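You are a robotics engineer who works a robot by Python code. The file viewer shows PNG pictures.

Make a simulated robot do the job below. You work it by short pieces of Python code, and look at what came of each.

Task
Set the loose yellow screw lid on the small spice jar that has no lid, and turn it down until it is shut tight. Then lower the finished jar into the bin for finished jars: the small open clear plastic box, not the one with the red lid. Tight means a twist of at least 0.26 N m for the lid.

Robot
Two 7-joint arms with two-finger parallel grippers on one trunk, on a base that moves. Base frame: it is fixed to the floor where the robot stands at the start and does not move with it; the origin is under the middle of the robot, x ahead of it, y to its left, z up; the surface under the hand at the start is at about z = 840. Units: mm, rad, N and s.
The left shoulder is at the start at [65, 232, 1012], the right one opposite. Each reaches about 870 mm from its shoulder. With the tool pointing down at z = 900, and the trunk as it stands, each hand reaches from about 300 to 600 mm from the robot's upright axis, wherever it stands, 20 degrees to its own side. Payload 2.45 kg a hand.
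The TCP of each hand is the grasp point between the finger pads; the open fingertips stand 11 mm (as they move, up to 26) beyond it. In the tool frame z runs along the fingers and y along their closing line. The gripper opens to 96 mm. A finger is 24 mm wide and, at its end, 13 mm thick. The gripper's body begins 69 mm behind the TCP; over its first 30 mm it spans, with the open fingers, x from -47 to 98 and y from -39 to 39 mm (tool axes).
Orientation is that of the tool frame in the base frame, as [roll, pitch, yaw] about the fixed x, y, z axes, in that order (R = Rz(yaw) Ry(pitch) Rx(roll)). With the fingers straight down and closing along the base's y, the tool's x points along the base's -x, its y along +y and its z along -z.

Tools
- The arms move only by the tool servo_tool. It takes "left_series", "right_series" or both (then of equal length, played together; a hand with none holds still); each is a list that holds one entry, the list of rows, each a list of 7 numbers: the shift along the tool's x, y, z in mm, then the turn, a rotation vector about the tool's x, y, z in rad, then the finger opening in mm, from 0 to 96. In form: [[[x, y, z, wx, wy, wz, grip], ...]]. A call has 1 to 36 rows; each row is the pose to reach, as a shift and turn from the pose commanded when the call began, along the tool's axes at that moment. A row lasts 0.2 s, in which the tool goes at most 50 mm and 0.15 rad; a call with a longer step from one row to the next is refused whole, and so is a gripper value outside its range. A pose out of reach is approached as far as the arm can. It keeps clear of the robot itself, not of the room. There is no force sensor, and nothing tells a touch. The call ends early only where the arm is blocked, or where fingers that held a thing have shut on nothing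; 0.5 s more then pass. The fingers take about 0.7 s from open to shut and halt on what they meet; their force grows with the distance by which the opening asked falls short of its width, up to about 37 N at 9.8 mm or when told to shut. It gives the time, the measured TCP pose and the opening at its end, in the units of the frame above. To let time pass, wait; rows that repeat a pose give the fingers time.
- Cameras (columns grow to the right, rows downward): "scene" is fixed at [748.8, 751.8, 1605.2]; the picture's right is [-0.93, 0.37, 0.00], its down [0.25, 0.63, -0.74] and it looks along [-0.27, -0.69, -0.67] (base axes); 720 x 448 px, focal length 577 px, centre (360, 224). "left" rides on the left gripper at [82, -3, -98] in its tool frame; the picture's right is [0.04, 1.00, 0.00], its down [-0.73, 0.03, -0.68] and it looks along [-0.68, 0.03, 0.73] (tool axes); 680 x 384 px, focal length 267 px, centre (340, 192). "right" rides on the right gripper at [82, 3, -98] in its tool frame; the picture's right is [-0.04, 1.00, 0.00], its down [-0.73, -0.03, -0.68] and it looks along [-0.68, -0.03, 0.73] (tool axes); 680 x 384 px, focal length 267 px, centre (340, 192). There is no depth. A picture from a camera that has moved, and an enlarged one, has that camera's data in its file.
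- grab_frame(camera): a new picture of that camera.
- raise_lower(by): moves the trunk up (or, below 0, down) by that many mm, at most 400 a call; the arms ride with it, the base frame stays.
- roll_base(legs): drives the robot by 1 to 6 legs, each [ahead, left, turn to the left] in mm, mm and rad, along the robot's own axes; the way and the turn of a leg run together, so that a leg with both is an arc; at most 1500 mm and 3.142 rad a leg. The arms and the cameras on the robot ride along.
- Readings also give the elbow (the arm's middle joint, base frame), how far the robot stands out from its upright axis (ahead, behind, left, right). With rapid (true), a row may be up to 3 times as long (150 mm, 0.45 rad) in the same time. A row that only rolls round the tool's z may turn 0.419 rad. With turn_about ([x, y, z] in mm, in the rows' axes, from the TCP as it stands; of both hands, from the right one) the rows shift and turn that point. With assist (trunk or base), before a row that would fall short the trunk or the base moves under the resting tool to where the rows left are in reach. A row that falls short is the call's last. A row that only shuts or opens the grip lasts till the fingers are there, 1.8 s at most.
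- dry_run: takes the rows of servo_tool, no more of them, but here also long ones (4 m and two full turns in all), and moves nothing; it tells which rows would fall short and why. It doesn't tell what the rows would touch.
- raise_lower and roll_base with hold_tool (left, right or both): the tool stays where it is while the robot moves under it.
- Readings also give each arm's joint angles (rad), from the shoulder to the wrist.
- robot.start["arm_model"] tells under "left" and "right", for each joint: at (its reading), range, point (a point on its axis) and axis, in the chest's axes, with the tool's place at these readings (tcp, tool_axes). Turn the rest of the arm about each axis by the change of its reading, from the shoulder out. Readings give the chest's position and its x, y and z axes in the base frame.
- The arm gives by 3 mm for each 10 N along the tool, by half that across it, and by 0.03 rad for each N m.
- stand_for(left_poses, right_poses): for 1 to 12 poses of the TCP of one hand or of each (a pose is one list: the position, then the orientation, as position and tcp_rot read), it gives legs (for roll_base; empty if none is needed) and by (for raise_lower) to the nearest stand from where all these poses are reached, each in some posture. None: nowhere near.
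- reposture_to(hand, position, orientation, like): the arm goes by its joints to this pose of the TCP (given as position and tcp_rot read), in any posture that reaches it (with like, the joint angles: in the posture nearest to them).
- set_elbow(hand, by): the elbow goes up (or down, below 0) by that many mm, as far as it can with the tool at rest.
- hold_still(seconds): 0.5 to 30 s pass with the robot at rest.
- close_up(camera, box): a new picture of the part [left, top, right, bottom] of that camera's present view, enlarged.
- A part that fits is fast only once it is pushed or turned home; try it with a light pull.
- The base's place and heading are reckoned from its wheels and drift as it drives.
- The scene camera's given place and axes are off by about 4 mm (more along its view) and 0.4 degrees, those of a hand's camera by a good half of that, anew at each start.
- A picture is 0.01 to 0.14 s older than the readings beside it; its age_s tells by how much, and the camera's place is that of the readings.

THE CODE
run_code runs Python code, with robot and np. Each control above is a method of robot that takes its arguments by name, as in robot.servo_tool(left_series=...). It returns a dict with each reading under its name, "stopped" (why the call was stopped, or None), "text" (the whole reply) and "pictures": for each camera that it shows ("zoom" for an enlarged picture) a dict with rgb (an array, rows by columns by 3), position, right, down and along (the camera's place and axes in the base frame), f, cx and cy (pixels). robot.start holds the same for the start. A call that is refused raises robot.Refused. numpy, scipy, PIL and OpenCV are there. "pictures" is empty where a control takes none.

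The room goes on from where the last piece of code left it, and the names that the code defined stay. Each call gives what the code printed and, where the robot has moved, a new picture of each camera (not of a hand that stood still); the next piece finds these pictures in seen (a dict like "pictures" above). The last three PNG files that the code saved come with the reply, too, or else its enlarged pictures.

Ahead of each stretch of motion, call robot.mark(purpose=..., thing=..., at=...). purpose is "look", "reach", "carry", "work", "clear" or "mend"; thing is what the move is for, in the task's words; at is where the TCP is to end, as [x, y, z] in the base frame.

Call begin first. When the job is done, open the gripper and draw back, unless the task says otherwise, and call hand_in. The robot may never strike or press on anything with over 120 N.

Request:
begin()

```text
The code runs in /workdir/runs/start0.
time_s: 0.0
left_position: [401.0, 303.3, 1173.6]
left_tcp_rot: [-3.14, 0.0, -3.141]
left_grip_width: 96.1
left_joint angles: [2.932, 0.864, -2.007, 1.609, 2.307, -2.012, 0.752]
left_elbow: [178.2, 476.9, 1232.9]
right_position: [431.9, -133.0, 1168.4]
right_tcp_rot: [-3.141, -0.003, -3.141]
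right_grip_width: 96.0
right_joint angles: [2.538, 0.531, -1.51, 1.506, -0.904, 2.011, -1.991]
right_elbow: [291.5, -380.3, 1229.0]
trunk travel left (down, up): [-183.0, 384.0]
robot x, y, heading: [0.1, -0.3, -0.0]
stands out: [482.0, 275.0, 555.0, 449.0]
chest position: [50.1, 0.5, 1015.0]
chest axes: [[0.9758, -0.0002, -0.2186], [0.0, 1.0, -0.001], [0.2186, 0.0009, 0.9758]]
at 0 s; pictures: scene, right, left
```

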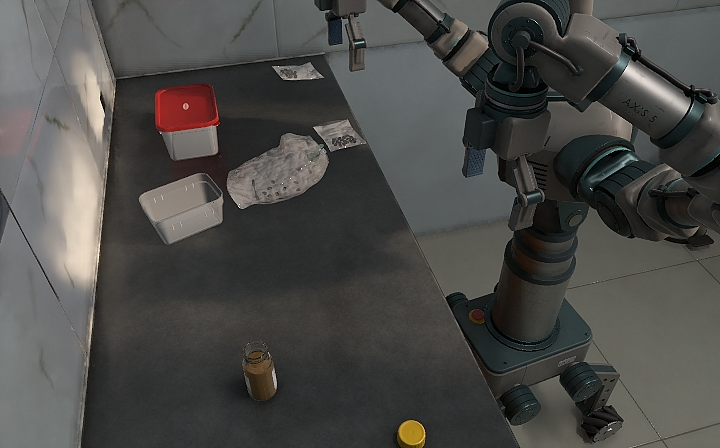

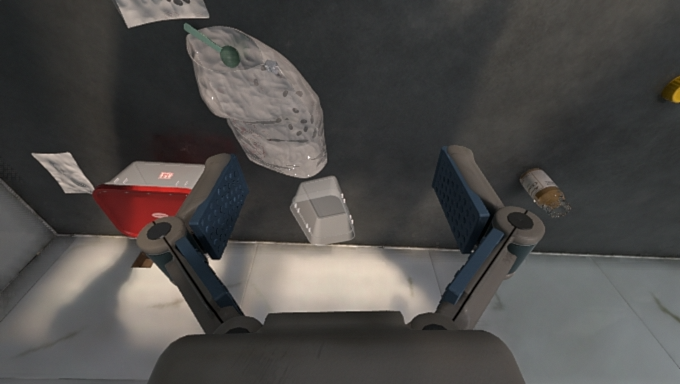

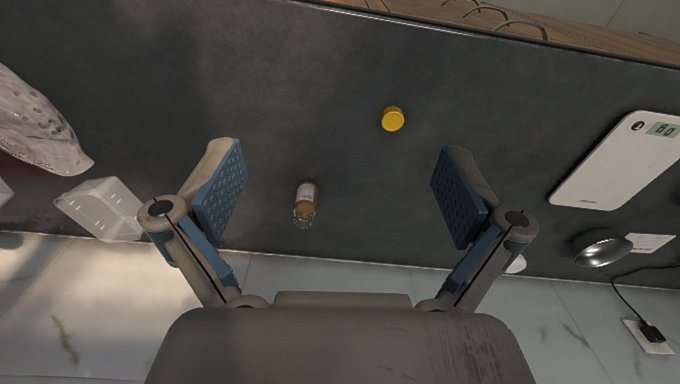

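```python
import json
s=robot.start
print({k:(v if k not in('pictures','text') else None) for k,v in s.items()})
for k,p in s['pictures'].items():
    print(k,{a:b for a,b in p.items() if a!='rgb'})
z1=robot.close_up(camera='scene',box=[210,330,330,410])
z2=robot.close_up(camera='scene',box=[370,398,450,448])
z3=robot.close_up(camera='left',box=[270,90,430,240])
print({a:b for a,b in z1['pictures']['zoom'].items() if a!='rgb'}, z1['pictures']['zoom']['rgb'].shape)
```

```text
{'stopped': None, 'text': None, 'time_s': 0.0, 'left_position': [401.0, 303.3, 1173.6], 'left_tcp_rot': [-3.14, 0.0, -3.141], 'left_grip_width': 96.1, 'left_joint angles': [2.932, 0.864, -2.007, 1.609, 2.307, -2.012, 0.752], 'left_elbow': [178.2, 476.9, 1232.9], 'right_position': [431.9, -133.0, 1168.4], 'right_tcp_rot': [-3.141, -0.003, -3.141], 'right_grip_width': 96.0, 'right_joint angles': [2.538, 0.531, -1.51, 1.506, -0.904, 2.011, -1.991], 'right_elbow': [291.5, -380.3, 1229.0], 'trunk travel left (down, up)': [-183.0, 384.0], 'robot x, y, heading': [0.1, -0.3, -0.0], 'stands out': [482.0, 275.0, 555.0, 449.0], 'chest position': [50.1, 0.5, 1015.0], 'chest axes': [[0.9758, -0.0002, -0.2186], [0.0, 1.0, -0.001], [0.2186, 0.0009, 0.9758]], 'pictures': None, 'arm_model': {'left': {'at': [2.9318, 0.86341, -2.00678, 1.60884, 2.30802, -2.01306, 0.75259], 'range': [[-1.15192, 2.96706], [-0.40143, 2.56563], [-2.56563, 2.56563], [0.03491, 2.51327], [-2.86234, 2.86234], [-2.00713, 2.00713], [-3.00197, 3.00197]], 'point': [[15.3, 160.4, 0.6], [15.3, 231.4, 0.7], [28.9, 309.6, 66.3], [77.5, 474.1, 237.2], [137.8, 433.9, 314.3], [256.0, 300.8, 435.6], [268.2, 300.9, 382.0]], 'axis': [[0.0002, -1.0, -0.0009], [-0.979, -0.0004, 0.2039], [-0.1323, -0.7595, -0.6369], [0.8219, 0.2751, -0.4988], [-0.5486, 0.6179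, -0.5632], [-0.666, -0.7302, -0.1523], [-0.2219, -0.001, 0.9751]], 'slides': [False, False, False, False, False, False, False], 'tcp': [301.8, 301.0, 234.2], 'tool_axes': [[-0.9751, -0.0005, -0.2219], [-0.0007, 1.0, 0.0009], [0.2219, 0.001, -0.9751]]}, 'right': {'at': [2.53806, 0.53075, -1.51023, 1.50535, -0.90356, 2.00992, -1.9916], 'range': [[-1.15192, 2.96706], [-0.40143, 2.56563], [-2.56563, 2.56563], [0.03491, 2.51327], [-2.86234, 2.86234], [-2.00713, 2.00713], [-3.00197, 3.00197]], 'point': [[15.3, -162.4, 0.3], [15.4, -233.4, 0.3], [65.4, -285.5, 73.5], [189.5, -381.1, 258.3], [230.7, -314.5, 329.5], [288.0, -136.6, 436.7], [300.3, -136.6, 383.0]], 'axis': [[0.0002, -1.0, -0.0009], [0.8258, 0.0007, -0.5639], [0.4865, -0.5067, 0.7118], [-0.8416, -0.0528, 0.5376], [0.2661, 0.8256, 0.4976], [-0.89, 0.4087, -0.2021], [0.2219, 0.0012, -0.9751]], 'slides': [False, False, False, False, False, False, False], 'tcp': [333.9, -136.4, 235.2], 'tool_axes': [[-0.9751, 0.0001, -0.2219], [-0.0002, 1.0, 0.0012], [0.2219, 0.0012, -0.9751]]}}}
scene {'position': array([ 748.8,  751.8, 1605.2]), 'right': array([-0.9308,  0.3654,  0.    ]), 'down': array([ 0.2454,  0.6251, -0.741 ]), 'along': array([-0.2708, -0.6897, -0.6715]), 'f': 576.6, 'cx': 360.0, 'cy': 224.0, 'age_s': 0.11}
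right {'position': array([ 349.9, -130.7, 1266.2]), 'right': array([ 0.0397,  0.9992, -0.0011]), 'down': array([ 0.7343, -0.0284,  0.6783]), 'along': array([ 0.6777, -0.0277, -0.7348]), 'f': 267.0, 'cx': 340.0, 'cy': 192.0, 'age_s': 0.116}
left {'position': array([ 317.6,  299.7, 1270.6]), 'right': array([-4.070e-02,  9.992e-01,  4.000e-04]), 'down': array([0.7343, 0.0297, 0.6783]), 'along': array([ 0.6777,  0.0279, -0.7348]), 'f': 267.0, 'cx': 340.0, 'cy': 192.0, 'age_s': 0.105}
{'position': array([ 748.8,  751.8, 1605.2]), 'right': array([-0.9308,  0.3654,  0.    ]), 'down': array([ 0.2454,  0.6251, -0.741 ]), 'along': array([-0.2708, -0.6897, -0.6715]), 'f': 3229.0, 'cx': 864.0, 'cy': -593.6, 'age_s': 0.11} (448, 720, 3)
at 0 s; pictures: 002_zoom.png, 003_zoom.png, 004_zoom.png
```

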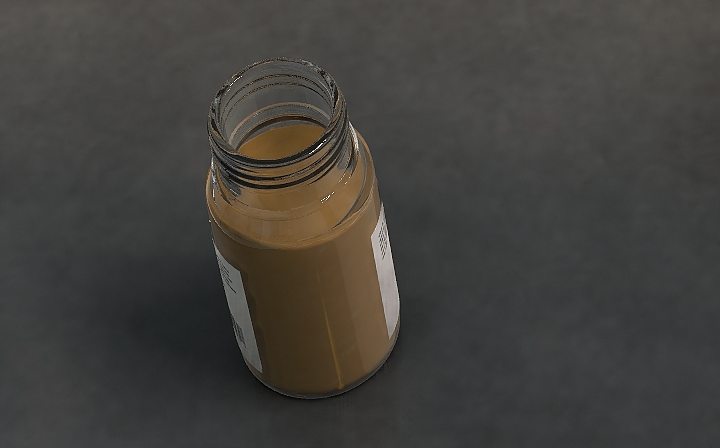

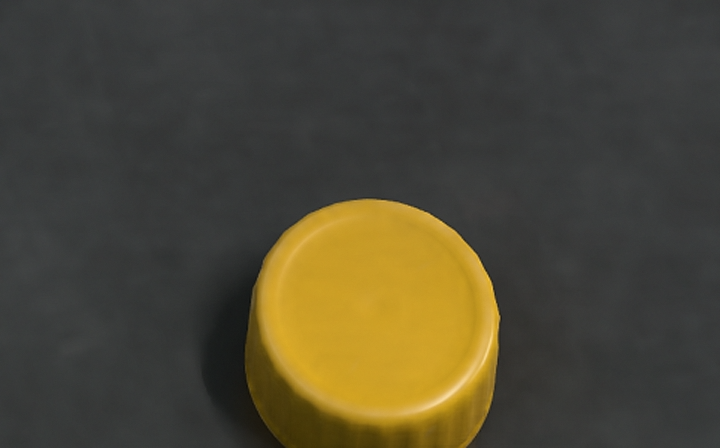

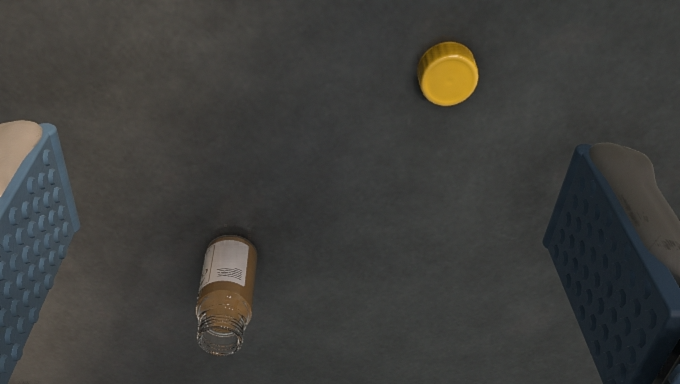

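```python
from scipy.spatial.transform import Rotation as Rot
from PIL import Image, ImageDraw
import cv2
def ray(p,u,v):
    d=np.array(p['along'])+np.array(p['right'])*(u-p['cx'])/p['f']+np.array(p['down'])*(v-p['cy'])/p['f']
    return np.array(p['position'],float), d/np.linalg.norm(d)
def onz(p,u,v,z):
    o,d=ray(p,u,v); return o+d*(z-o[2])/d[2]
def proj(p,X):
    X=np.atleast_2d(X)-np.array(p['position']); w=X@np.array(p['along'])
    return np.c_[p['cx']+p['f']*(X@np.array(p['right']))/w, p['cy']+p['f']*(X@np.array(p['down']))/w]
def tri(*obs):
    A=np.zeros((3,3));b=np.zeros(3);rs=[]
    for p,u,v in obs:
        o,d=ray(p,u,v);M=np.eye(3)-np.outer(d,d);A+=M;b+=M@o;rs.append((o,M))
    X=np.linalg.solve(A,b)
    return X.round(1),[round(float(np.linalg.norm(M@(X-o))),1) for o,M in rs]
def zoom(cam,box):
    return robot.close_up(camera=cam,box=box)['pictures']['zoom']
sj=z1['pictures']['zoom']; sl=z2['pictures']['zoom']
lj=zoom('left',[250,172,364,236])
ll=zoom('left',[336,86,450,150])
rj=zoom('right',[490,160,604,224])
```

```text
at 0 s; pictures: 005_zoom.png, 006_zoom.png, 007_zoom.png
```

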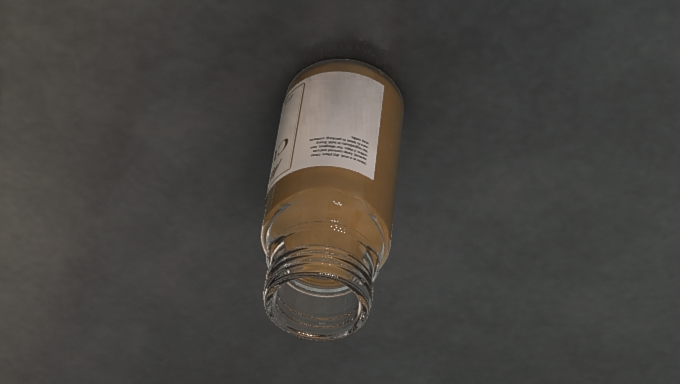

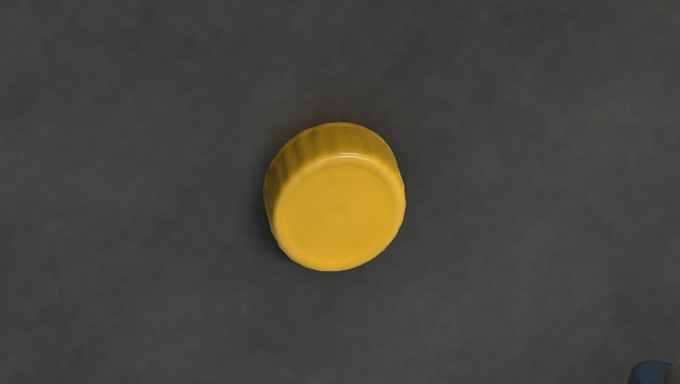

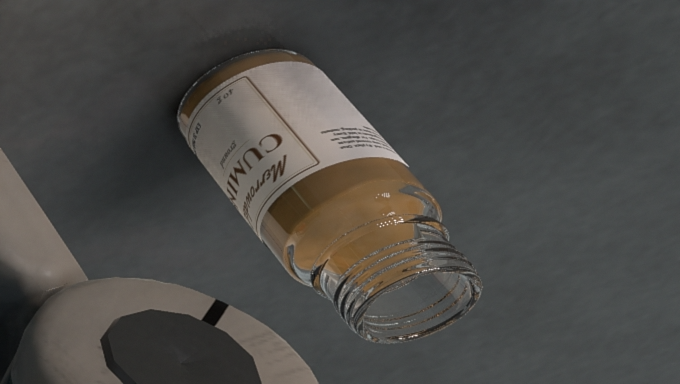

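```python
print('mouth',tri((sj,277,112),(lj,316,306),(rj,420,305)))
print('mouth sl',tri((sj,277,112),(lj,316,306)),tri((lj,316,306),(rj,420,305)))
print('lid',tri((sl,375,309),(ll,338,212)))
def circ(c,r,n=72):
    t=np.linspace(0,2*np.pi,n+1);return np.c_[c[0]+r*np.cos(t),c[1]+r*np.sin(t),np.full(n+1,c[2])]
def overlay(p,curves,name=None,sc=1):
    im=Image.fromarray(p['rgb']).resize((p['rgb'].shape[1]*sc,p['rgb'].shape[0]*sc),Image.LANCZOS);d=ImageDraw.Draw(im)
    for i,c in enumerate(curves):
        uv=proj(p,c)*sc;d.line([tuple(x) for x in uv],fill=['red','lime','cyan','magenta','white'][i%5],width=1)
    if name: im.save(name)
    return im
m,_=tri((sj,277,112),(lj,316,306),(rj,420,305))
l,_=tri((sl,375,309),(ll,338,212))
cs=[circ(m,17),circ([m[0],m[1],840],21),circ([m[0],m[1],900],21)]
def sheet(ims,name,cols=2):
    w=max(i.width for i in ims);h=max(i.height for i in ims)
    S=Image.new('RGB',(w*cols,h*((len(ims)+cols-1)//cols)))
    for k,i in enumerate(ims):S.paste(i,((k%cols)*w,(k//cols)*h))
    S.save(name)
cl=[circ(l,19),circ([l[0],l[1],840],19)]
sheet([overlay(p,cs) for p in(sj,lj,rj)]+[overlay(p,cl) for p in (sl,ll)],'a.png')
```

```text
mouth (array([711.6, 248.6, 935.3]), [4.5, 3.7, 3.5])
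mouth sl (array([711.2, 247.3, 932. ]), [3.5, 3.5]) (array([709.3, 245.4, 939.3]), [2.1, 2.1])
lid (array([536. , 402. , 847.1]), [2.5, 2.5])
at 0 s; pictures: a.png
```

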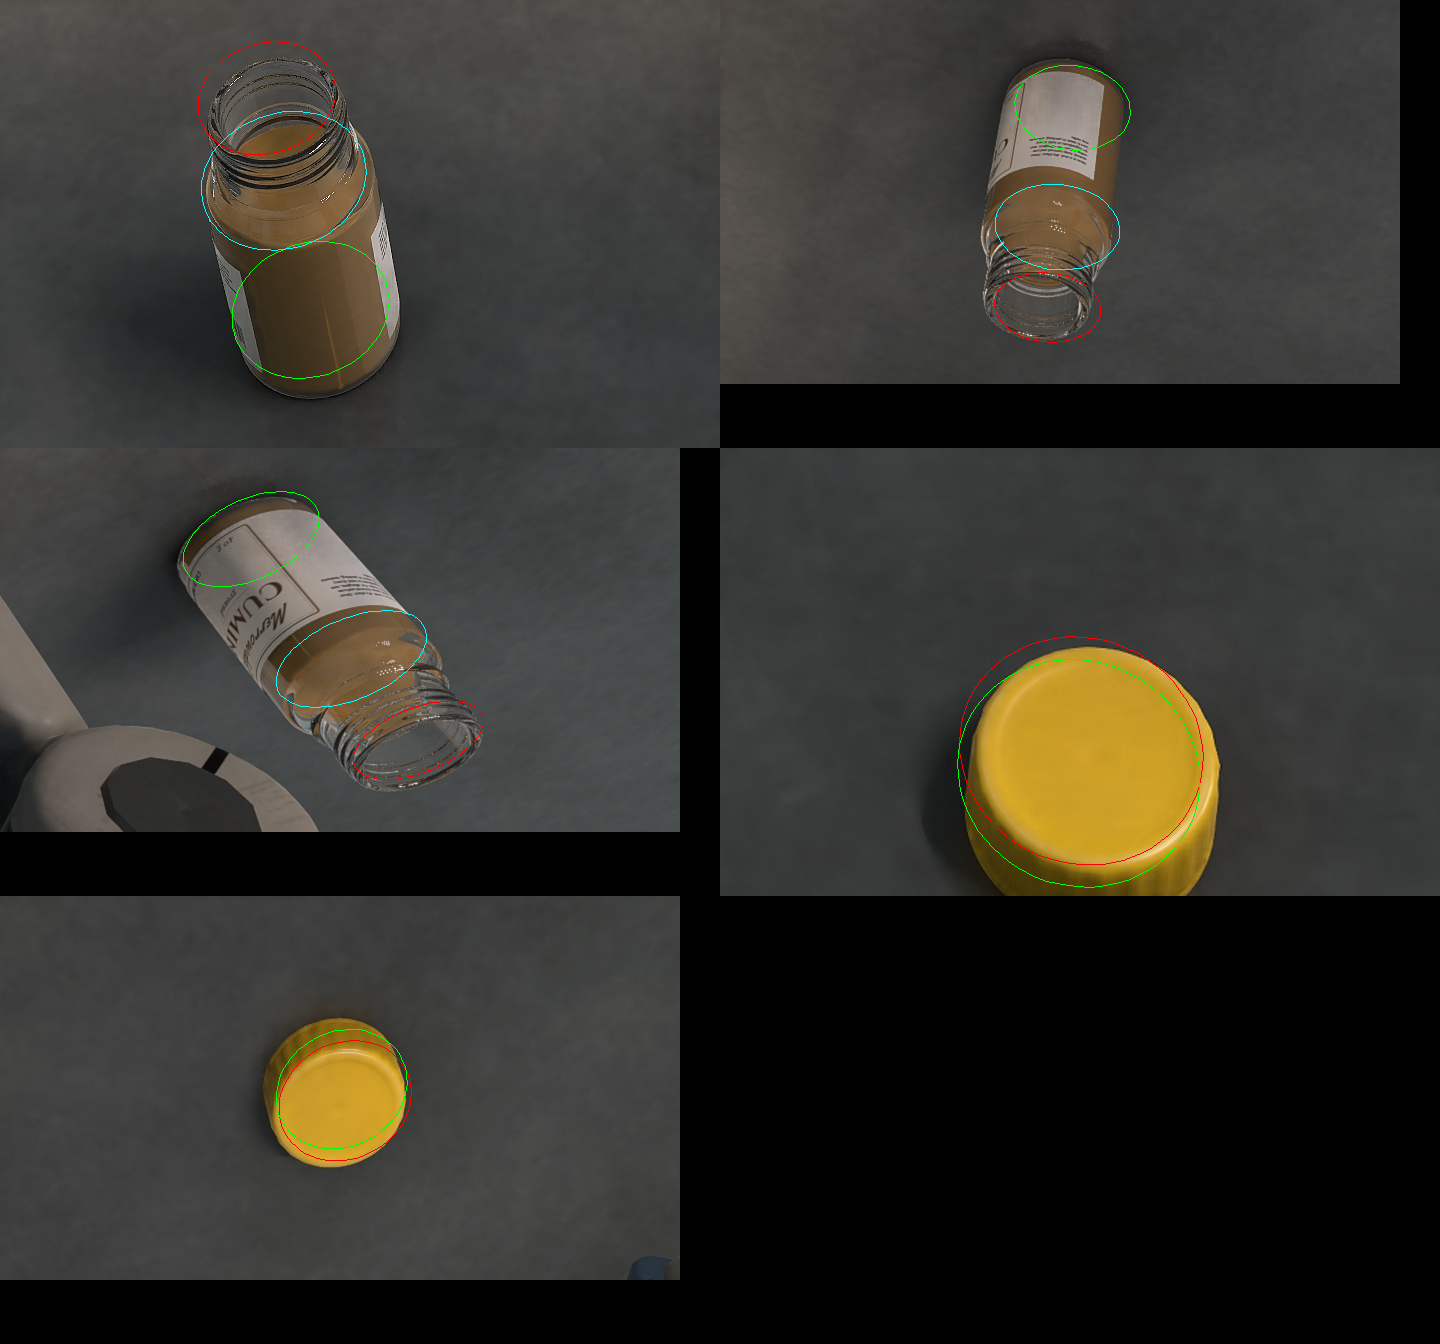

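```python
sb=zoom('scene',[110,160,260,253])
rb=zoom('right',[250,168,400,253])
lb=zoom('left',[30,168,180,253])
P=s['pictures']
for uv in [(325,56),(410,230),(518,446)]: print('edge',onz(P['scene'],*uv,838).round())
for uv in [(117,79),(100,250),(80,446)]: print('wall',onz(P['scene'],*uv,838).round())
for uv in [(300,2),(545,43),(678,68)]: print('edgeL',onz(P['left'],*uv,838).round())
```

```text
edge [ 268. -754.  838.]
edge [355.  16. 838.]
edge [403. 472. 838.]
wall [ 843. -831.  838.]
wall [ 923. -147.  838.]
wall [970. 249. 838.]
edgeL [375. 249. 838.]
edgeL [410. 602. 838.]
edgeL [435. 827. 838.]
at 0 s; pictures: 008_zoom.png, 009_zoom.png, 010_zoom.png
```

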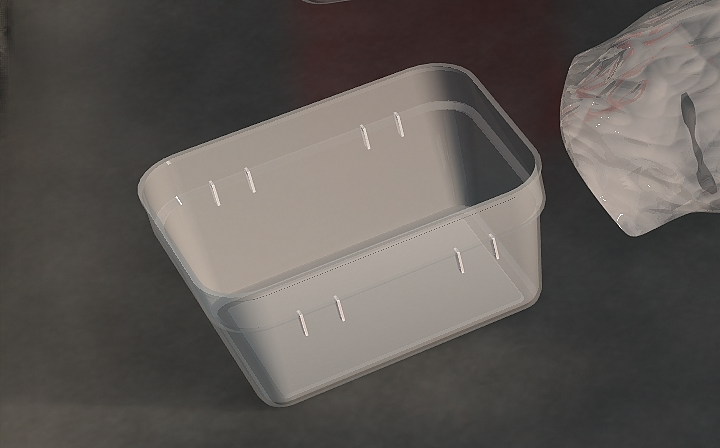

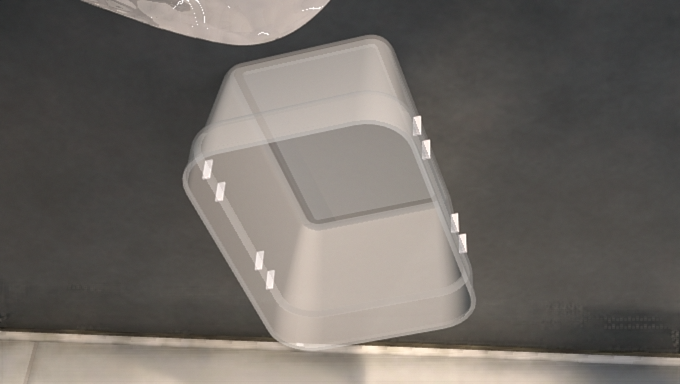

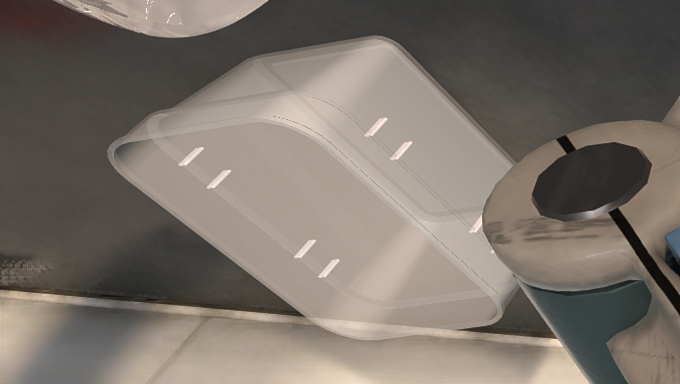

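```python
S_=[(399,124),(365,136),(251,180),(214,193),(495,247),(460,261),(340,308),(303,322)]
R_=[(208,169),(220,191),(259,260),(270,280),(418,125),(426,149),(455,223),(462,243)]
L_=[(191,157),(218,179),(305,249),(329,268),(376,127),(401,150),None,None]
for a,b,c in zip(S_,R_,L_):
    o=[(sb,*a),(rb,*b)]+([(lb,*c)] if c else [])
    print(tri(*o), tri(*o[1:]) if c else '')
for z in (905,915):
  print(z,[onz(sb,*uv,z).round().tolist() for uv in [(128,180),(445,52),(555,180),(215,308)]])
  print(z,[onz(rb,*uv,z).round().tolist() for uv in [(175,158),(400,115),(485,322),(280,358)]])
print([onz(rb,*uv,838).round().tolist() for uv in [(232,64),(385,33),(440,204),(312,228)]])
```

```text
(array([ 730.5, -234. ,  880.8]), [7.2, 6.7, 2.3]) (array([ 732.2, -236.6,  883.1]), [3.5, 3.5])
(array([ 745. , -230.8,  880.8]), [7.1, 6.7, 2.4]) (array([ 746.4, -233.2,  883.3]), [3.5, 3.5])
(array([ 793.6, -218.6,  881.1]), [7.4, 6.9, 2.3]) (array([ 795.3, -221.2,  883.5]), [3.5, 3.5])
(array([ 808.6, -215.3,  881.2]), [7.1, 7.0, 2.5]) (array([ 809.8, -217.5,  883.8]), [3.8, 3.8])
(array([ 707.8, -139.1,  880.6]), [6.8, 6.0, 2.8]) (array([ 708.4, -141.1,  883.7]), [3.1, 3.1])
(array([ 722.5, -136. ,  880.4]), [6.9, 6.3, 2.7]) (array([ 723.3, -138.1,  883.3]), [3.3, 3.3])
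(array([ 772.4, -122.5,  880.9]), [6.2, 6.2]) 
(array([ 786.9, -119.4,  881. ]), [6.1, 6.1]) 
905 [[835.0, -193.0, 905.0], [703.0, -232.0, 905.0], [677.0, -131.0, 905.0], [812.0, -103.0, 905.0]]
905 [[708.0, -244.0, 905.0], [687.0, -148.0, 905.0], [826.0, -112.0, 905.0], [852.0, -215.0, 905.0]]
915 [[834.0, -180.0, 915.0], [703.0, -218.0, 915.0], [678.0, -119.0, 915.0], [811.0, -91.0, 915.0]]
915 [[698.0, -241.0, 915.0], [677.0, -147.0, 915.0], [813.0, -113.0, 915.0], [838.0, -213.0, 915.0]]
[[713.0, -228.0, 838.0], [698.0, -155.0, 838.0], [813.0, -133.0, 838.0], [829.0, -201.0, 838.0]]
at 0 s; pictures: none, as the robot has not moved
```

```python
g=zoom('scene',[380,60,660,240])
b=zoom('scene',[420,280,690,448])
def T(r,h): return np.array(r[h+'_position'],float),Rot.from_euler('xyz',r[h+'_tcp_rot']).as_matrix()
pl,Rl=T(s,'left')
def box3(p,R,x,y,z):
    pts=[(x[0],y[0],z),(x[1],y[0],z),(x[1],y[1],z),(x[0],y[1],z),(x[0],y[0],z)]
    return p+np.array(pts)@R.T
overlay(g,[box3(pl,Rl,(-47,98),(-39,39),-69),box3(pl,Rl,(-47,98),(-39,39),-99),box3(pl,Rl,(-12,12),(-48,48),11),box3(pl,Rl,(-12,12),(-48,48),-30),box3(pl,Rl,(80,84),(-5,-1),-98)],'g.png',2)
overlay(b,[],'b.png',2)
for uv in [(600,425)]: print(onz(P['scene'],*uv,50).round())
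for uv in [(550,200),(630,110),(615,210),(600,245),(515,265)]: print('left things',onz(P['left'],*uv,845).round())
def Rdown(a): # tool x azimuth a
    x=np.array([np.cos(a),np.sin(a),0]);z=np.array([0,0,-1.]);return np.c_[x,np.cross(z,x),z]
def Rside(az,t):
    z=np.array([np.cos(az)*np.cos(t),np.sin(az)*np.cos(t),-np.sin(t)]);x=np.array([np.cos(az)*np.sin(t),np.sin(az)*np.sin(t),np.cos(t)]);return np.c_[x,np.cross(z,x),z]
def pose(p,R): return [float(v) for v in p]+[float(v) for v in Rot.from_matrix(R).as_euler('xyz')]
r=robot.stand_for(right_poses=[pose([536,402,862],Rdown(0)),pose([711,248,945],Rdown(0)),pose([750,-180,945],Rdown(0)),pose([750,-180,1030],Rdown(0))],left_poses=[pose([711,248,888],Rside(-0.9,0.1))])
print(r['text'])
r=robot.stand_for(left_poses=[pose([536,402,862],Rdown(0)),pose([711,248,945],Rdown(0))],right_poses=[pose([711,248,888],Rside(0.8,0.1))])
print(r['text'])
r=robot.stand_for(left_poses=[pose([750,-180,945],Rdown(0)),pose([750,-180,1030],Rdown(0))])
print(r['text'])
r=robot.stand_for(right_poses=[pose([750,-180,945],Rdown(0)),pose([750,-180,1030],Rdown(0))])
print(r['text'])
print(Rl.round(2))
```

```text
[-209.  217.   50.]
left things [716. 785. 845.]
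left things [502. 798. 845.]
left things [741. 954. 845.]
left things [ 874. 1014.  845.]
left things [978. 835. 845.]
legs: None
by: None
legs: [[75.0, 150.0, 0.0], [0.0, 0.0, -0.262]]
by: -100.0
legs: [[75.0, 0.0, 0.0], [0.0, 0.0, -1.571]]
by: 0.0
legs: [[0.0, -75.0, 0.0], [0.0, 0.0, 1.047]]
by: 100.0
[[-1. -0.  0.]
 [-0.  1. -0.]
 [ 0. -0. -1.]]
at 0 s; pictures: scene, g.png, b.png
```

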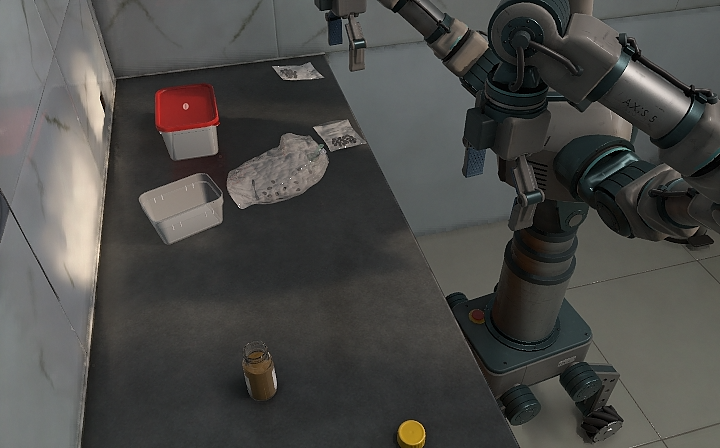

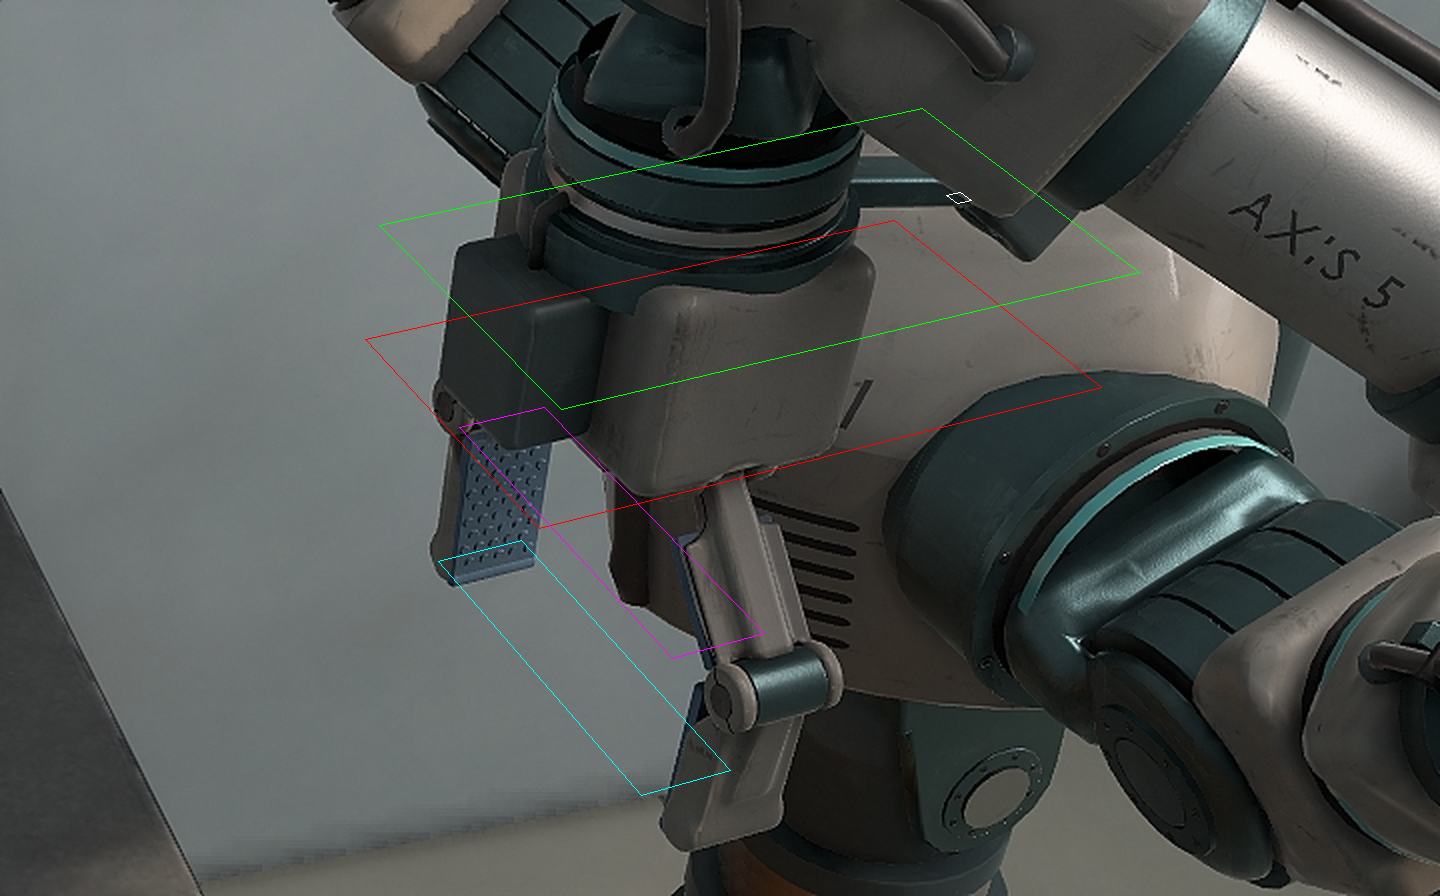

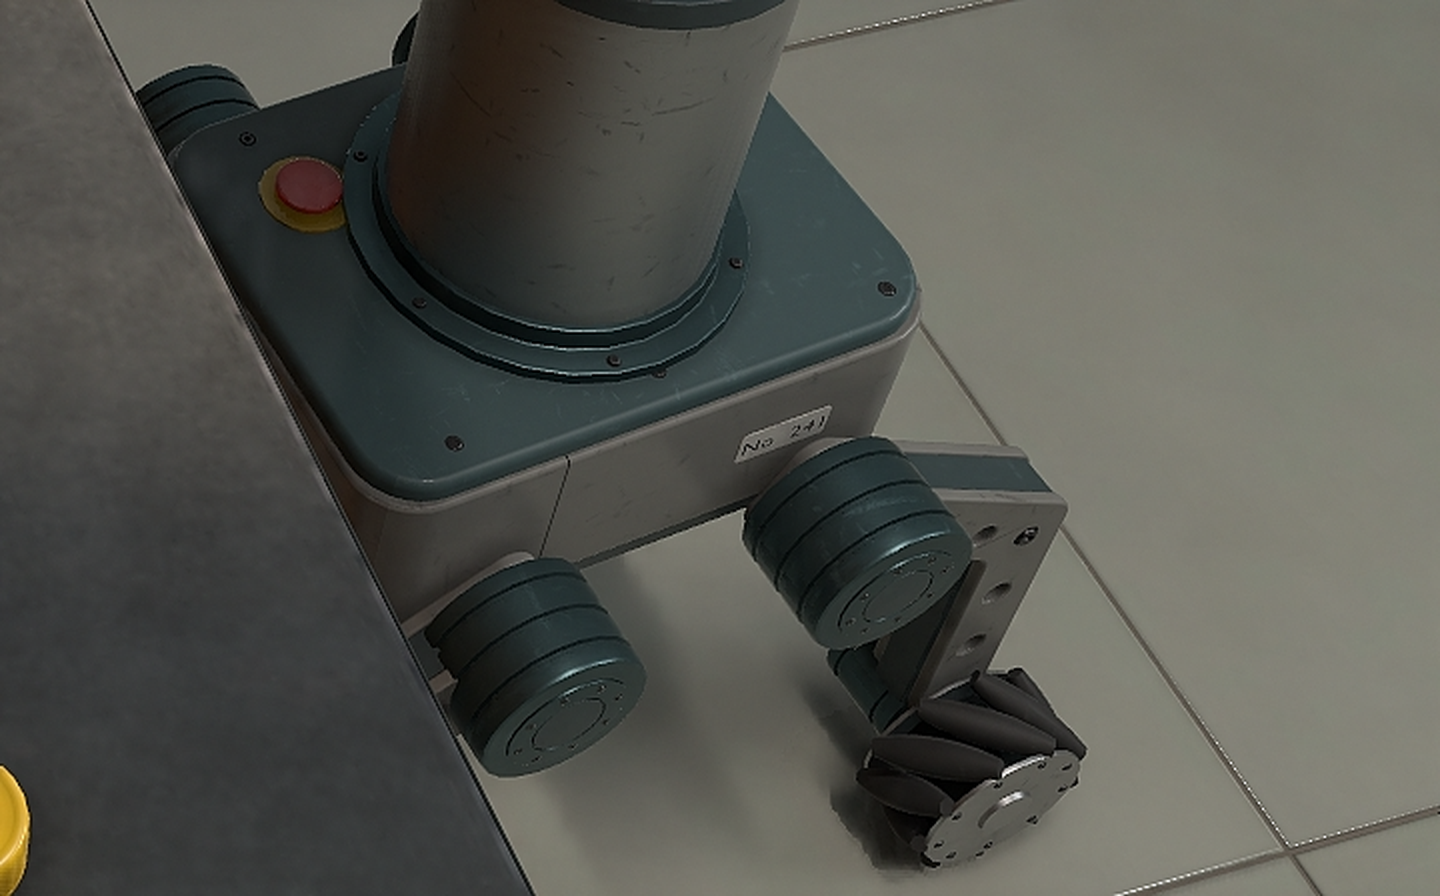

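```python
import time
for z in (860,945,1030):
  for x in (660,690,720,750,780,810):
    t0=time.time()
    r=robot.stand_for(right_poses=[pose([x,-200,z],Rdown(np.pi))])
    print(z,x,r['legs'],r['by'],round(time.time()-t0,1))
am=s['arm_model']
for h in am:
    pt=np.array(am[h]['point']);ax=np.array(am[h]['axis'])
    def ld(i,j):
        n=np.cross(ax[i],ax[j]);return round(abs((pt[j]-pt[i])@n/np.linalg.norm(n)),1)
    print(h,[ld(i,i+1) for i in range(6)],np.linalg.norm(pt[3]-pt[1]),np.linalg.norm(pt[5]-pt[3]),np.linalg.norm(np.array(am[h]['tcp'])-pt[5]))
```

```text
860 660 [[75.0, 75.0, 0.0]] 0.0 0.2
860 690 [[0.0, 0.0, 0.524]] 0.0 0.2
860 720 [[0.0, 0.0, 0.524]] -100.0 0.2
860 750 [[0.0, 0.0, 1.047]] 0.0 0.2
860 780 [[0.0, -75.0, 0.0], [0.0, 0.0, 1.047]] 0.0 0.2
860 810 [[75.0, -75.0, 0.0], [0.0, 0.0, 1.571]] 100.0 0.2
945 660 [[75.0, 75.0, 0.0]] 0.0 0.2
945 690 [[0.0, 0.0, 0.524]] 0.0 0.2
945 720 [[0.0, 0.0, 1.047]] 0.0 0.2
945 750 [[0.0, -75.0, 0.0], [0.0, 0.0, 1.047]] 100.0 0.2
945 780 [[75.0, -75.0, 0.0], [0.0, 0.0, 1.571]] 0.0 0.2
945 810 [[75.0, -75.0, 0.0], [0.0, 0.0, 1.571]] 100.0 0.2
1030 660 [[0.0, 0.0, 0.524]] 100.0 0.2
1030 690 [[0.0, 0.0, 1.047]] 0.0 0.2
1030 720 [[0.0, 0.0, 1.047]] 100.0 0.2
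1030 750 [[0.0, -75.0, 0.0], [0.0, 0.0, 1.047]] 200.0 0.2
1030 780 [[75.0, -75.0, 0.0], [0.0, 0.0, 1.571]] 100.0 0.2
1030 810 [[75.0, -75.0, 0.0], [0.0, 0.0, 1.571]] 200.0 0.1
left [np.float64(0.0), np.float64(0.0), np.float64(30.4), np.float64(30.4), np.float64(0.0), np.float64(0.0)] 344.53501999071153 318.21015068661785 206.54210224552284
right [np.float64(0.1), np.float64(0.0), np.float64(30.4), np.float64(30.4), np.float64(0.0), np.float64(0.0)] 344.51429578465974 318.2908418412318 206.6618010179917
at 0 s; pictures: scene
```

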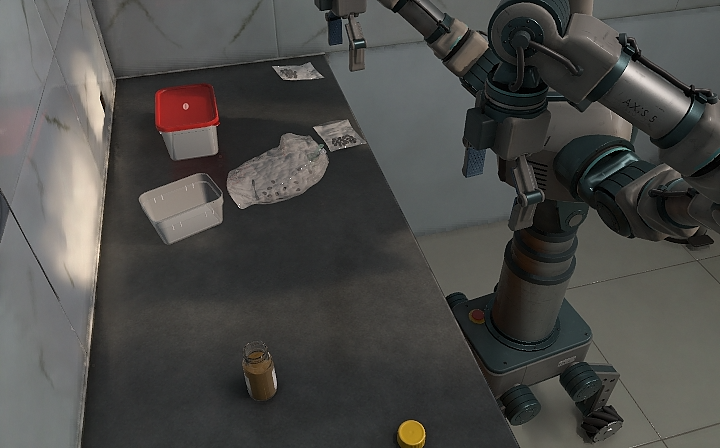

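```python
from scipy.optimize import least_squares
for z in (50,62,75): print('hub',z,onz(b,1013/2,812/2,z).round(),'rear roller',onz(b,1087/2,750/2,z).round())
for z in (200,250): print('knee',z,onz(b,1066/2,505/2,z).round())
cab=zoom('left',[380,0,680,110])
def fk(h,q):
    M=am[h];pt=np.array(M['point'],float);ax=np.array(M['axis'],float)
    R=np.eye(3);t=np.zeros(3);pts=[]
    for i in range(7):
        pts.append(R@pt[i]+t)
        Ri=Rot.from_rotvec(ax[i]/np.linalg.norm(ax[i])*(q[i]-M['at'][i])).as_matrix()
        t=t+R@(pt[i]-Ri@pt[i]);R=R@Ri
    return R@np.array(M['tcp'])+t,R@np.array(M['tool_axes']).T,np.array(pts)
def chest(r): return np.array(r['chest position'],float),np.array(r['chest axes'],float).T
def fkw(h,q,C):
    p,R,pts=fk(h,q);return C[0]+C[1]@p,C[1]@R,C[0]+pts@C[1].T
def ik(h,p,R,q0,C,w=3):
    rg=np.array(am[h]['range']);q0=np.clip(q0,rg[:,0]+1e-3,rg[:,1]-1e-3)
    def f(q):
        pp,RR,_=fkw(h,q,C);return np.r_[pp-p,300*Rot.from_matrix(RR@R.T).as_rotvec(),w*(q-q0)]
    o=least_squares(f,q0,bounds=(rg[:,0],rg[:,1]));return o.x,np.linalg.norm(o.fun[:6])
C0=chest(s)
print(fkw('right',s['right_joint angles'],C0)[0],fkw('left',s['left_joint angles'],C0)[0])
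def Cat(x,y,th):
    Z=Rot.from_euler('z',th).as_matrix();return Z@C0[0]+[x,y,0],Z@C0[1]
C1=Cat(-5,135,0.65)
from scipy.spatial.transform import Slerp
def track(h,q,C,wps,n=8):
    for p,R in wps:
        p0,R0,_=fkw(h,q,C);rv=Rot.from_matrix(R0.T@R).as_rotvec()
        for k in range(1,n+1):
            q,e=ik(h,p0+(np.array(p)-p0)*k/n,R0@Rot.from_rotvec(rv*k/n).as_matrix(),q,C)
        print(h,np.round(p),q.round(2),round(e,1),'elbow',fkw(h,q,C)[2][3].round())
    return q
track('right',np.array(s['right_joint angles']),C1,[([536,402,865],Rdown(-1.6)),([711,248,975],Rdown(-1.6)),([711,248,1030],Rdown(-1.6)),([750,-180,1030],Rdown(-1.6)),([750,-180,945],Rdown(-1.6))])
for az in (-0.15,-0.4):
    print(robot.stand_for(right_poses=[pose([536,402,862],Rdown(0)),pose([711,248,945],Rdown(0)),pose([740,-180,945],Rdown(0))],left_poses=[pose([705,248,888],Rside(az,0.14))])['text'])
```

```text
hub 50 [-221.  246.   50.] rear roller [-283.  231.   50.]
hub 62 [-214.  250.   62.] rear roller [-275.  235.   62.]
hub 75 [-205.  254.   75.] rear roller [-266.  240.   75.]
knee 200 [-268.  164.  200.]
knee 250 [-232.  185.  250.]
[ 427.20306252 -136.02218618 1171.59790478] [ 396.03026866  301.82509802 1177.20766141]
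right [536 402 865] [ 1.82  0.46 -1.46  1.46 -1.57  1.7  -3.  ] 14.1 elbow [ 519.   83. 1028.]
right [711 248 975] [ 1.95  0.81 -1.35  1.55 -1.57  1.87 -3.  ] 128.6 elbow [ 528.  -39. 1060.]
right [ 711  248 1030] [ 1.96  0.77 -1.21  1.49 -1.55  2.01 -3.  ] 134.2 elbow [ 527.  -26. 1069.]
right [ 750 -180 1030] [ 2.97  1.46 -2.24  1.89 -1.47  2.01 -3.  ] 289.3 elbow [ 425. -256. 1062.]
right [ 750 -180  945] [ 2.97  1.43 -2.57  1.95 -1.68  1.79 -3.  ] 282.0 elbow [ 430. -251. 1061.]
legs: [[0.0, 150.0, 0.0], [0.0, 0.0, 0.524]]
by: -100.0
legs: [[0.0, 150.0, 0.0], [0.0, 0.0, 0.524]]
by: -100.0
at 0 s; pictures: scene, 037_zoom.png
```

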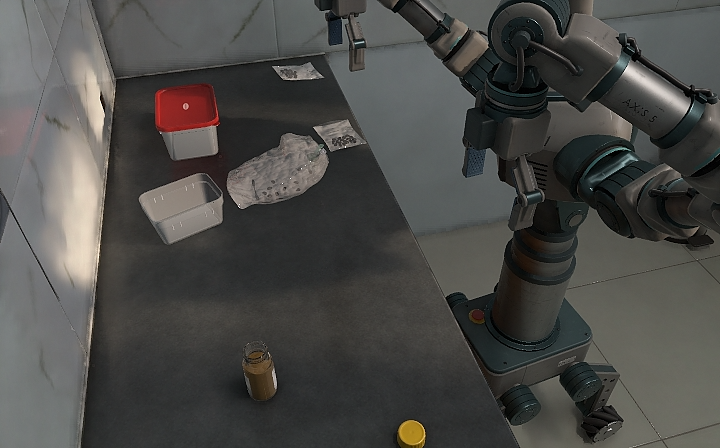

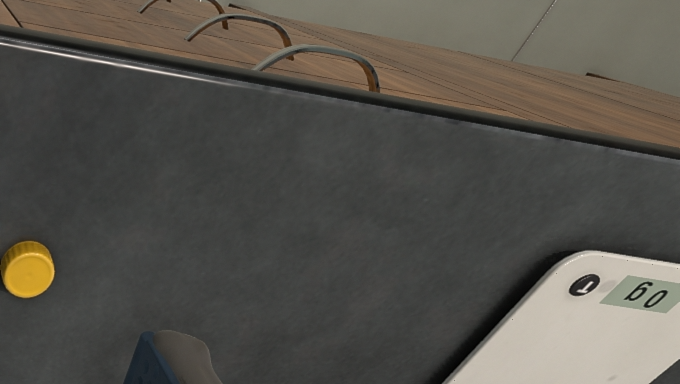

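```python
for z in (0,100,150):
    X=[onz(cab,*uv,z) for uv in [(230,5),(590,74)]]
    print(z,[ (x.round().tolist(), round(x[0]-350-0.105*x[1])) for x in X])
C1=Cat(-5,145,0.62)
qR=track('right',np.array(s['right_joint angles']),C1,[([536,402,865],Rdown(-2.3)),([711,248,975],Rdown(-2.6)),([711,248,945],Rdown(-2.6)),([711,248,945],Rdown(-4.6)),([711,248,945],Rdown(-6.6)),([711,248,945],Rdown(-7.8)),([711,248,1030],Rdown(-7.8)),([750,-180,1030],Rdown(-8.3)),([750,-180,945],Rdown(-8.3))])
def trackrv(h,q,C,p,R,sign=None,n=24):
    p0,R0,_=fkw(h,q,C);rv=Rot.from_matrix(R0.T@R).as_rotvec()
    if sign: a=np.linalg.norm(rv);rv=rv*(a-2*np.pi)/a
    print('rv',rv.round(2),p0.round())
    for k in range(1,n+1):
        q,e=ik(h,p0+(np.array(p)-p0)*k/n,R0@Rot.from_rotvec(rv*k/n).as_matrix(),q,C)
        if k%4==0: print(k,q.round(2),round(e,1),fkw(h,q,C)[2][[3,5]].round().tolist())
    return q
for sg in (0,1):
    q=trackrv('left',np.array(s['left_joint angles']),C1,[600,275,930],Rside(-0.25,0.14),sg)
    track('left',q,C1,[([706,249,888],Rside(-0.25,0.14))])
```

```text
0 [([458.0, 860.0, 0.0], 17), ([534.0, 1565.0, 0.0], 19)]
100 [([447.0, 816.0, 100.0], 11), ([517.0, 1465.0, 100.0], 13)]
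150 [([441.0, 794.0, 150.0], 8), ([508.0, 1415.0, 150.0], 10)]
right [536 402 865] [ 2.01  0.43 -1.74  1.41 -1.36  1.53 -2.4 ] 0.0 elbow [ 509.   85. 1078.]
right [711 248 975] [ 2.15  0.63 -1.75  0.99 -1.35  1.77 -2.71] 0.0 elbow [ 512.    9. 1113.]
right [711 248 945] [ 2.11  0.66 -1.76  1.05 -1.36  1.71 -2.69] 0.0 elbow [ 516.    2. 1100.]
right [711 248 945] [ 2.17  0.65 -1.87  1.05 -1.28  1.67 -0.7 ] 0.0 elbow [ 513.    2. 1112.]
right [711 248 945] [ 2.24  0.63 -2.03  1.05 -1.17  1.6   1.28] 0.0 elbow [ 507.    5. 1129.]
right [711 248 945] [ 2.29  0.6  -2.15  1.05 -1.08  1.56  2.46] 0.0 elbow [ 502.    8. 1141.]
right [ 711  248 1030] [ 2.37  0.51 -2.12  0.84 -1.05  1.74  2.37] 0.0 elbow [ 487.   32. 1170.]
right [ 750 -180 1030] [ 2.73  1.15 -2.34  0.78 -1.42  1.9   2.15] 0.0 elbow [ 450. -190. 1130.]
right [ 750 -180  945] [ 2.7   1.31 -2.37  1.   -1.45  1.77  2.25] 0.0 elbow [ 441. -223. 1086.]
rv [ 1.56  0.73 -1.8 ] [ 142.  621. 1177.]
4 [ 2.82  0.8  -2.04  1.64  2.53 -1.71  1.12] 0.0 [[-101.0, 639.0, 1228.0], [198.0, 618.0, 1334.0]]
8 [ 2.71  0.75 -2.07  1.72  2.66 -1.3   1.42] 0.0 [[-69.0, 647.0, 1219.0], [242.0, 603.0, 1269.0]]
12 [ 2.6   0.67 -2.09  1.83  2.74 -0.81  1.66] 0.0 [[-31.0, 650.0, 1208.0], [277.0, 568.0, 1193.0]]
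16 [ 2.47  0.52 -2.12  1.91  2.83 -0.25  1.85] 0.0 [[32.0, 638.0, 1196.0], [310.0, 509.0, 1111.0]]
20 [ 2.32  0.26 -2.13  1.87  2.86  0.3   2.13] 0.0 [[120.0, 596.0, 1171.0], [350.0, 427.0, 1031.0]]
24 [ 2.46 -0.34 -2.5   1.64  2.86  0.79  3.  ] 11.9 [[204.0, 418.0, 1191.0], [405.0, 337.0, 957.0]]
left [706 249 888] [ 2.   -0.4  -2.31  1.01  2.86  0.46  2.63] 3.8 elbow [ 251.  422. 1058.]
rv [-2.37 -1.11  2.74] [ 142.  621. 1177.]
4 [ 2.87  0.64 -1.94  1.86  2.05 -1.85  0.56] 0.0 [[-72.0, 604.0, 1266.0], [213.0, 476.0, 1323.0]]
8 [ 2.81  0.37 -1.92  2.03  1.73 -1.71  0.44] 0.0 [[5.0, 555.0, 1289.0], [248.0, 358.0, 1232.0]]
12 [ 2.76  0.09 -1.99  2.12  1.33 -1.59  0.31] 0.0 [[77.0, 494.0, 1289.0], [262.0, 290.0, 1130.0]]
16 [ 2.71 -0.14 -2.16  2.11  0.86 -1.45  0.16] 0.0 [[132.0, 437.0, 1270.0], [278.0, 275.0, 1039.0]]
20 [ 2.65 -0.32 -2.37  1.97  0.35 -1.2   0.  ] 0.0 [[169.0, 399.0, 1241.0], [320.0, 297.0, 980.0]]
24 [ 2.51 -0.4  -2.53  1.65 -0.2  -0.81 -0.11] 0.0 [[203.0, 394.0, 1198.0], [402.0, 326.0, 959.0]]
left [706 249 888] [ 2.01 -0.4  -2.3   1.02 -0.24 -0.47 -0.56] 0.0 elbow [ 251.  422. 1059.]
at 0 s; pictures: none, as the robot has not moved
```

```python
def row(p0,R0,p,R,g):
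    return [float(v) for v in np.r_[R0.T@(np.array(p,float)-p0),Rot.from_matrix(R0.T@R).as_rotvec(),g]]
pr,Rr=T(s,'right')
for z in (945,1030):
  for x in (620,660,690,710,740,780):
    r=robot.dry_run(right_series=[[row(pr,Rr,[x,-232,z],Rdown(np.pi),96)]])
    print(z,x,r['text'][:420])
```

```text
945 620 every row is in reach
945 660 every row is in reach
945 690 every row is in reach
945 710 every row is in reach
945 740 right hand would fall short: row 1 (row 1: joint 7 at its end (1 is at the shoulder); short by 40.0 mm and 0.0 rad; no clear posture reaches the last pose from here; it does with the base 100.0 mm ahead and 0.0 to the left; it does with the tool turned by [0.367, -0.367, 0.0] rad about the base axes; with assist the robot looks for a place from which the rows are in reach)
945 780 right hand would fall short: row 1 (row 1: joint 7 at its end (1 is at the shoulder); short by 95.0 mm and 0.0 rad; no clear posture reaches the last pose from here; it does with the base 200.0 mm ahead and 0.0 to the left; with assist the robot looks for a place from which the rows are in reach)
1030 620 every row is in reach
1030 660 every row is in reach
1030 690 every row is in reach
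1030 710 right hand would fall short: row 1 (row 1: joint 7 at its end (1 is at the shoulder); short by 29.0 mm and 0.0 rad; no clear posture reaches the last pose from here; it does with the base 100.0 mm ahead and 0.0 to the left; it does with the tool turned by [0.367, -0.367, 0.0] rad about the base axes; with assist the robot looks for a place from which the rows are in reach)
1030 740 right hand would fall short: row 1 (row 1: joint 7 at its end (1 is at the shoulder); short by 68.0 mm and 0.0 rad; no clear posture reaches the last pose from here; it does with the base 100.0 mm ahead and 0.0 to the left and the trunk moved by 150.0; it does with the tool turned by [0.0, -0.524, 0.0] rad about the base axes; with assist the robot looks for a place from which the rows are in reach)
1030 780 right hand would fall short: row 1 (row 1: joint 7 at its end (1 is at the shoulder); short by 120.0 mm and 0.0 rad; no clear posture reaches the last pose from here; it does with the base 200.0 mm ahead and 0.0 to the left; with assist the robot looks for a place from which the rows are in reach)
at 0 s; pictures: scene
```

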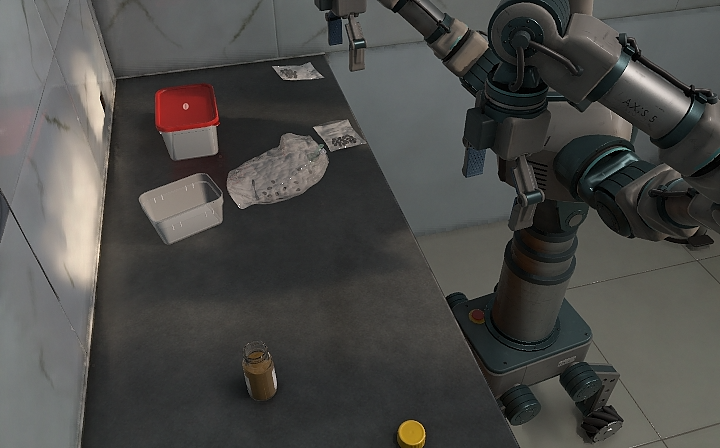

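```python
def sh(h,C): return C[0]+C[1]@np.array(am[h]['point'][1])
for th in (0.45,0.52,0.58):
  for by in (100,140,170):
    bx=0.105*by-25
    C=Cat(bx,by,th);RS=sh('right',C);LS=sh('left',C)
    d=[round(np.linalg.norm(np.array(p)+[0,0,207]-RS)) for p in ([536,402,930],[711,248,975],[742,-182,1025])]
    out=[]
    for az in (-0.1,-0.3,-0.5):
        R=Rside(az,0.14);w=np.array([711,248,887])-R[:,2]*212;v=w-LS;L=np.linalg.norm(v)
        off=np.arccos(min(1,(344.5**2+L**2-318**2)/(2*344.5*L)));inw=np.arcsin(-(v@C[1][:,1])/L)
        out.append((az,round(L),round(0.40+off-inw,2)))
    print(th,round(bx),by,d,out)
```

```text
0.45 -14 100 [634, 676, 644] [(-0.1, 571, np.float64(0.35)), (-0.3, 576, np.float64(0.41)), (-0.5, 591, np.float64(0.42))]
0.45 -10 140 [601, 654, 647] [(-0.1, 573, np.float64(0.27)), (-0.3, 575, np.float64(0.34)), (-0.5, 588, np.float64(0.37))]
0.45 -7 170 [577, 638, 652] [(-0.1, 576, np.float64(0.21)), (-0.3, 576, np.float64(0.28)), (-0.5, 587, np.float64(0.32))]
0.52 -14 100 [617, 660, 634] [(-0.1, 587, np.float64(0.24)), (-0.3, 592, np.float64(0.29)), (-0.5, 608, np.float64(0.3))]
0.52 -10 140 [585, 638, 639] [(-0.1, 588, np.float64(0.17)), (-0.3, 591, np.float64(0.23)), (-0.5, 604, np.float64(0.25))]
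0.52 -7 170 [561, 623, 644] [(-0.1, 591, np.float64(0.11)), (-0.3, 592, np.float64(0.18)), (-0.5, 603, np.float64(0.21))]
0.58 -14 100 [603, 647, 627] [(-0.1, 600, np.float64(0.15)), (-0.3, 605, np.float64(0.2)), (-0.5, 622, np.float64(0.2))]
0.58 -10 140 [571, 625, 632] [(-0.1, 601, np.float64(0.08)), (-0.3, 604, np.float64(0.14)), (-0.5, 617, np.float64(0.15))]
0.58 -7 170 [547, 610, 638] [(-0.1, 604, np.float64(0.02)), (-0.3, 605, np.float64(0.08)), (-0.5, 616, np.float64(0.11))]
at 0 s; pictures: none, as the robot has not moved
```

```python
th=0.56;d=np.array([-10,155.])
c,sn=np.cos(th/2),np.sin(th/2)
a_,l_=(th/2/sn)*np.array([c*d[0]+sn*d[1],-sn*d[0]+c*d[1]])
robot.mark(purpose='reach',thing='yellow screw lid',at=[536,402,865])
r=robot.roll_base(legs=[[float(a_),float(l_),th]]);cur=r
print(r['text'])
```

```text
time_s: 2.6
left_position: [169.7, 629.2, 1174.8]
left_tcp_rot: [-3.138, -0.001, -2.591]
left_grip_width: 96.1
left_joint angles: [2.93, 0.864, -2.007, 1.607, 2.309, -2.014, 0.752]
left_elbow: [-109.7, 658.8, 1227.1]
right_position: [426.0, 274.2, 1169.6]
right_tcp_rot: [-3.138, -0.001, -2.591]
right_grip_width: 96.0
right_joint angles: [2.538, 0.529, -1.51, 1.503, -0.904, 2.012, -1.991]
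right_elbow: [434.9, -9.4, 1224.4]
trunk travel left (down, up): [-183.0, 384.0]
robot x, y, heading: [-11.2, 161.7, 0.554]
stands out: [482.0, 307.0, 556.0, 447.0]
chest position: [29.0, 188.6, 1015.9]
chest axes: [[0.8312, 0.5112, -0.2186], [-0.5242, 0.8516, -0.0015], [0.1854, 0.1159, 0.9758]]
at 3 s; pictures: scene, right, left
```

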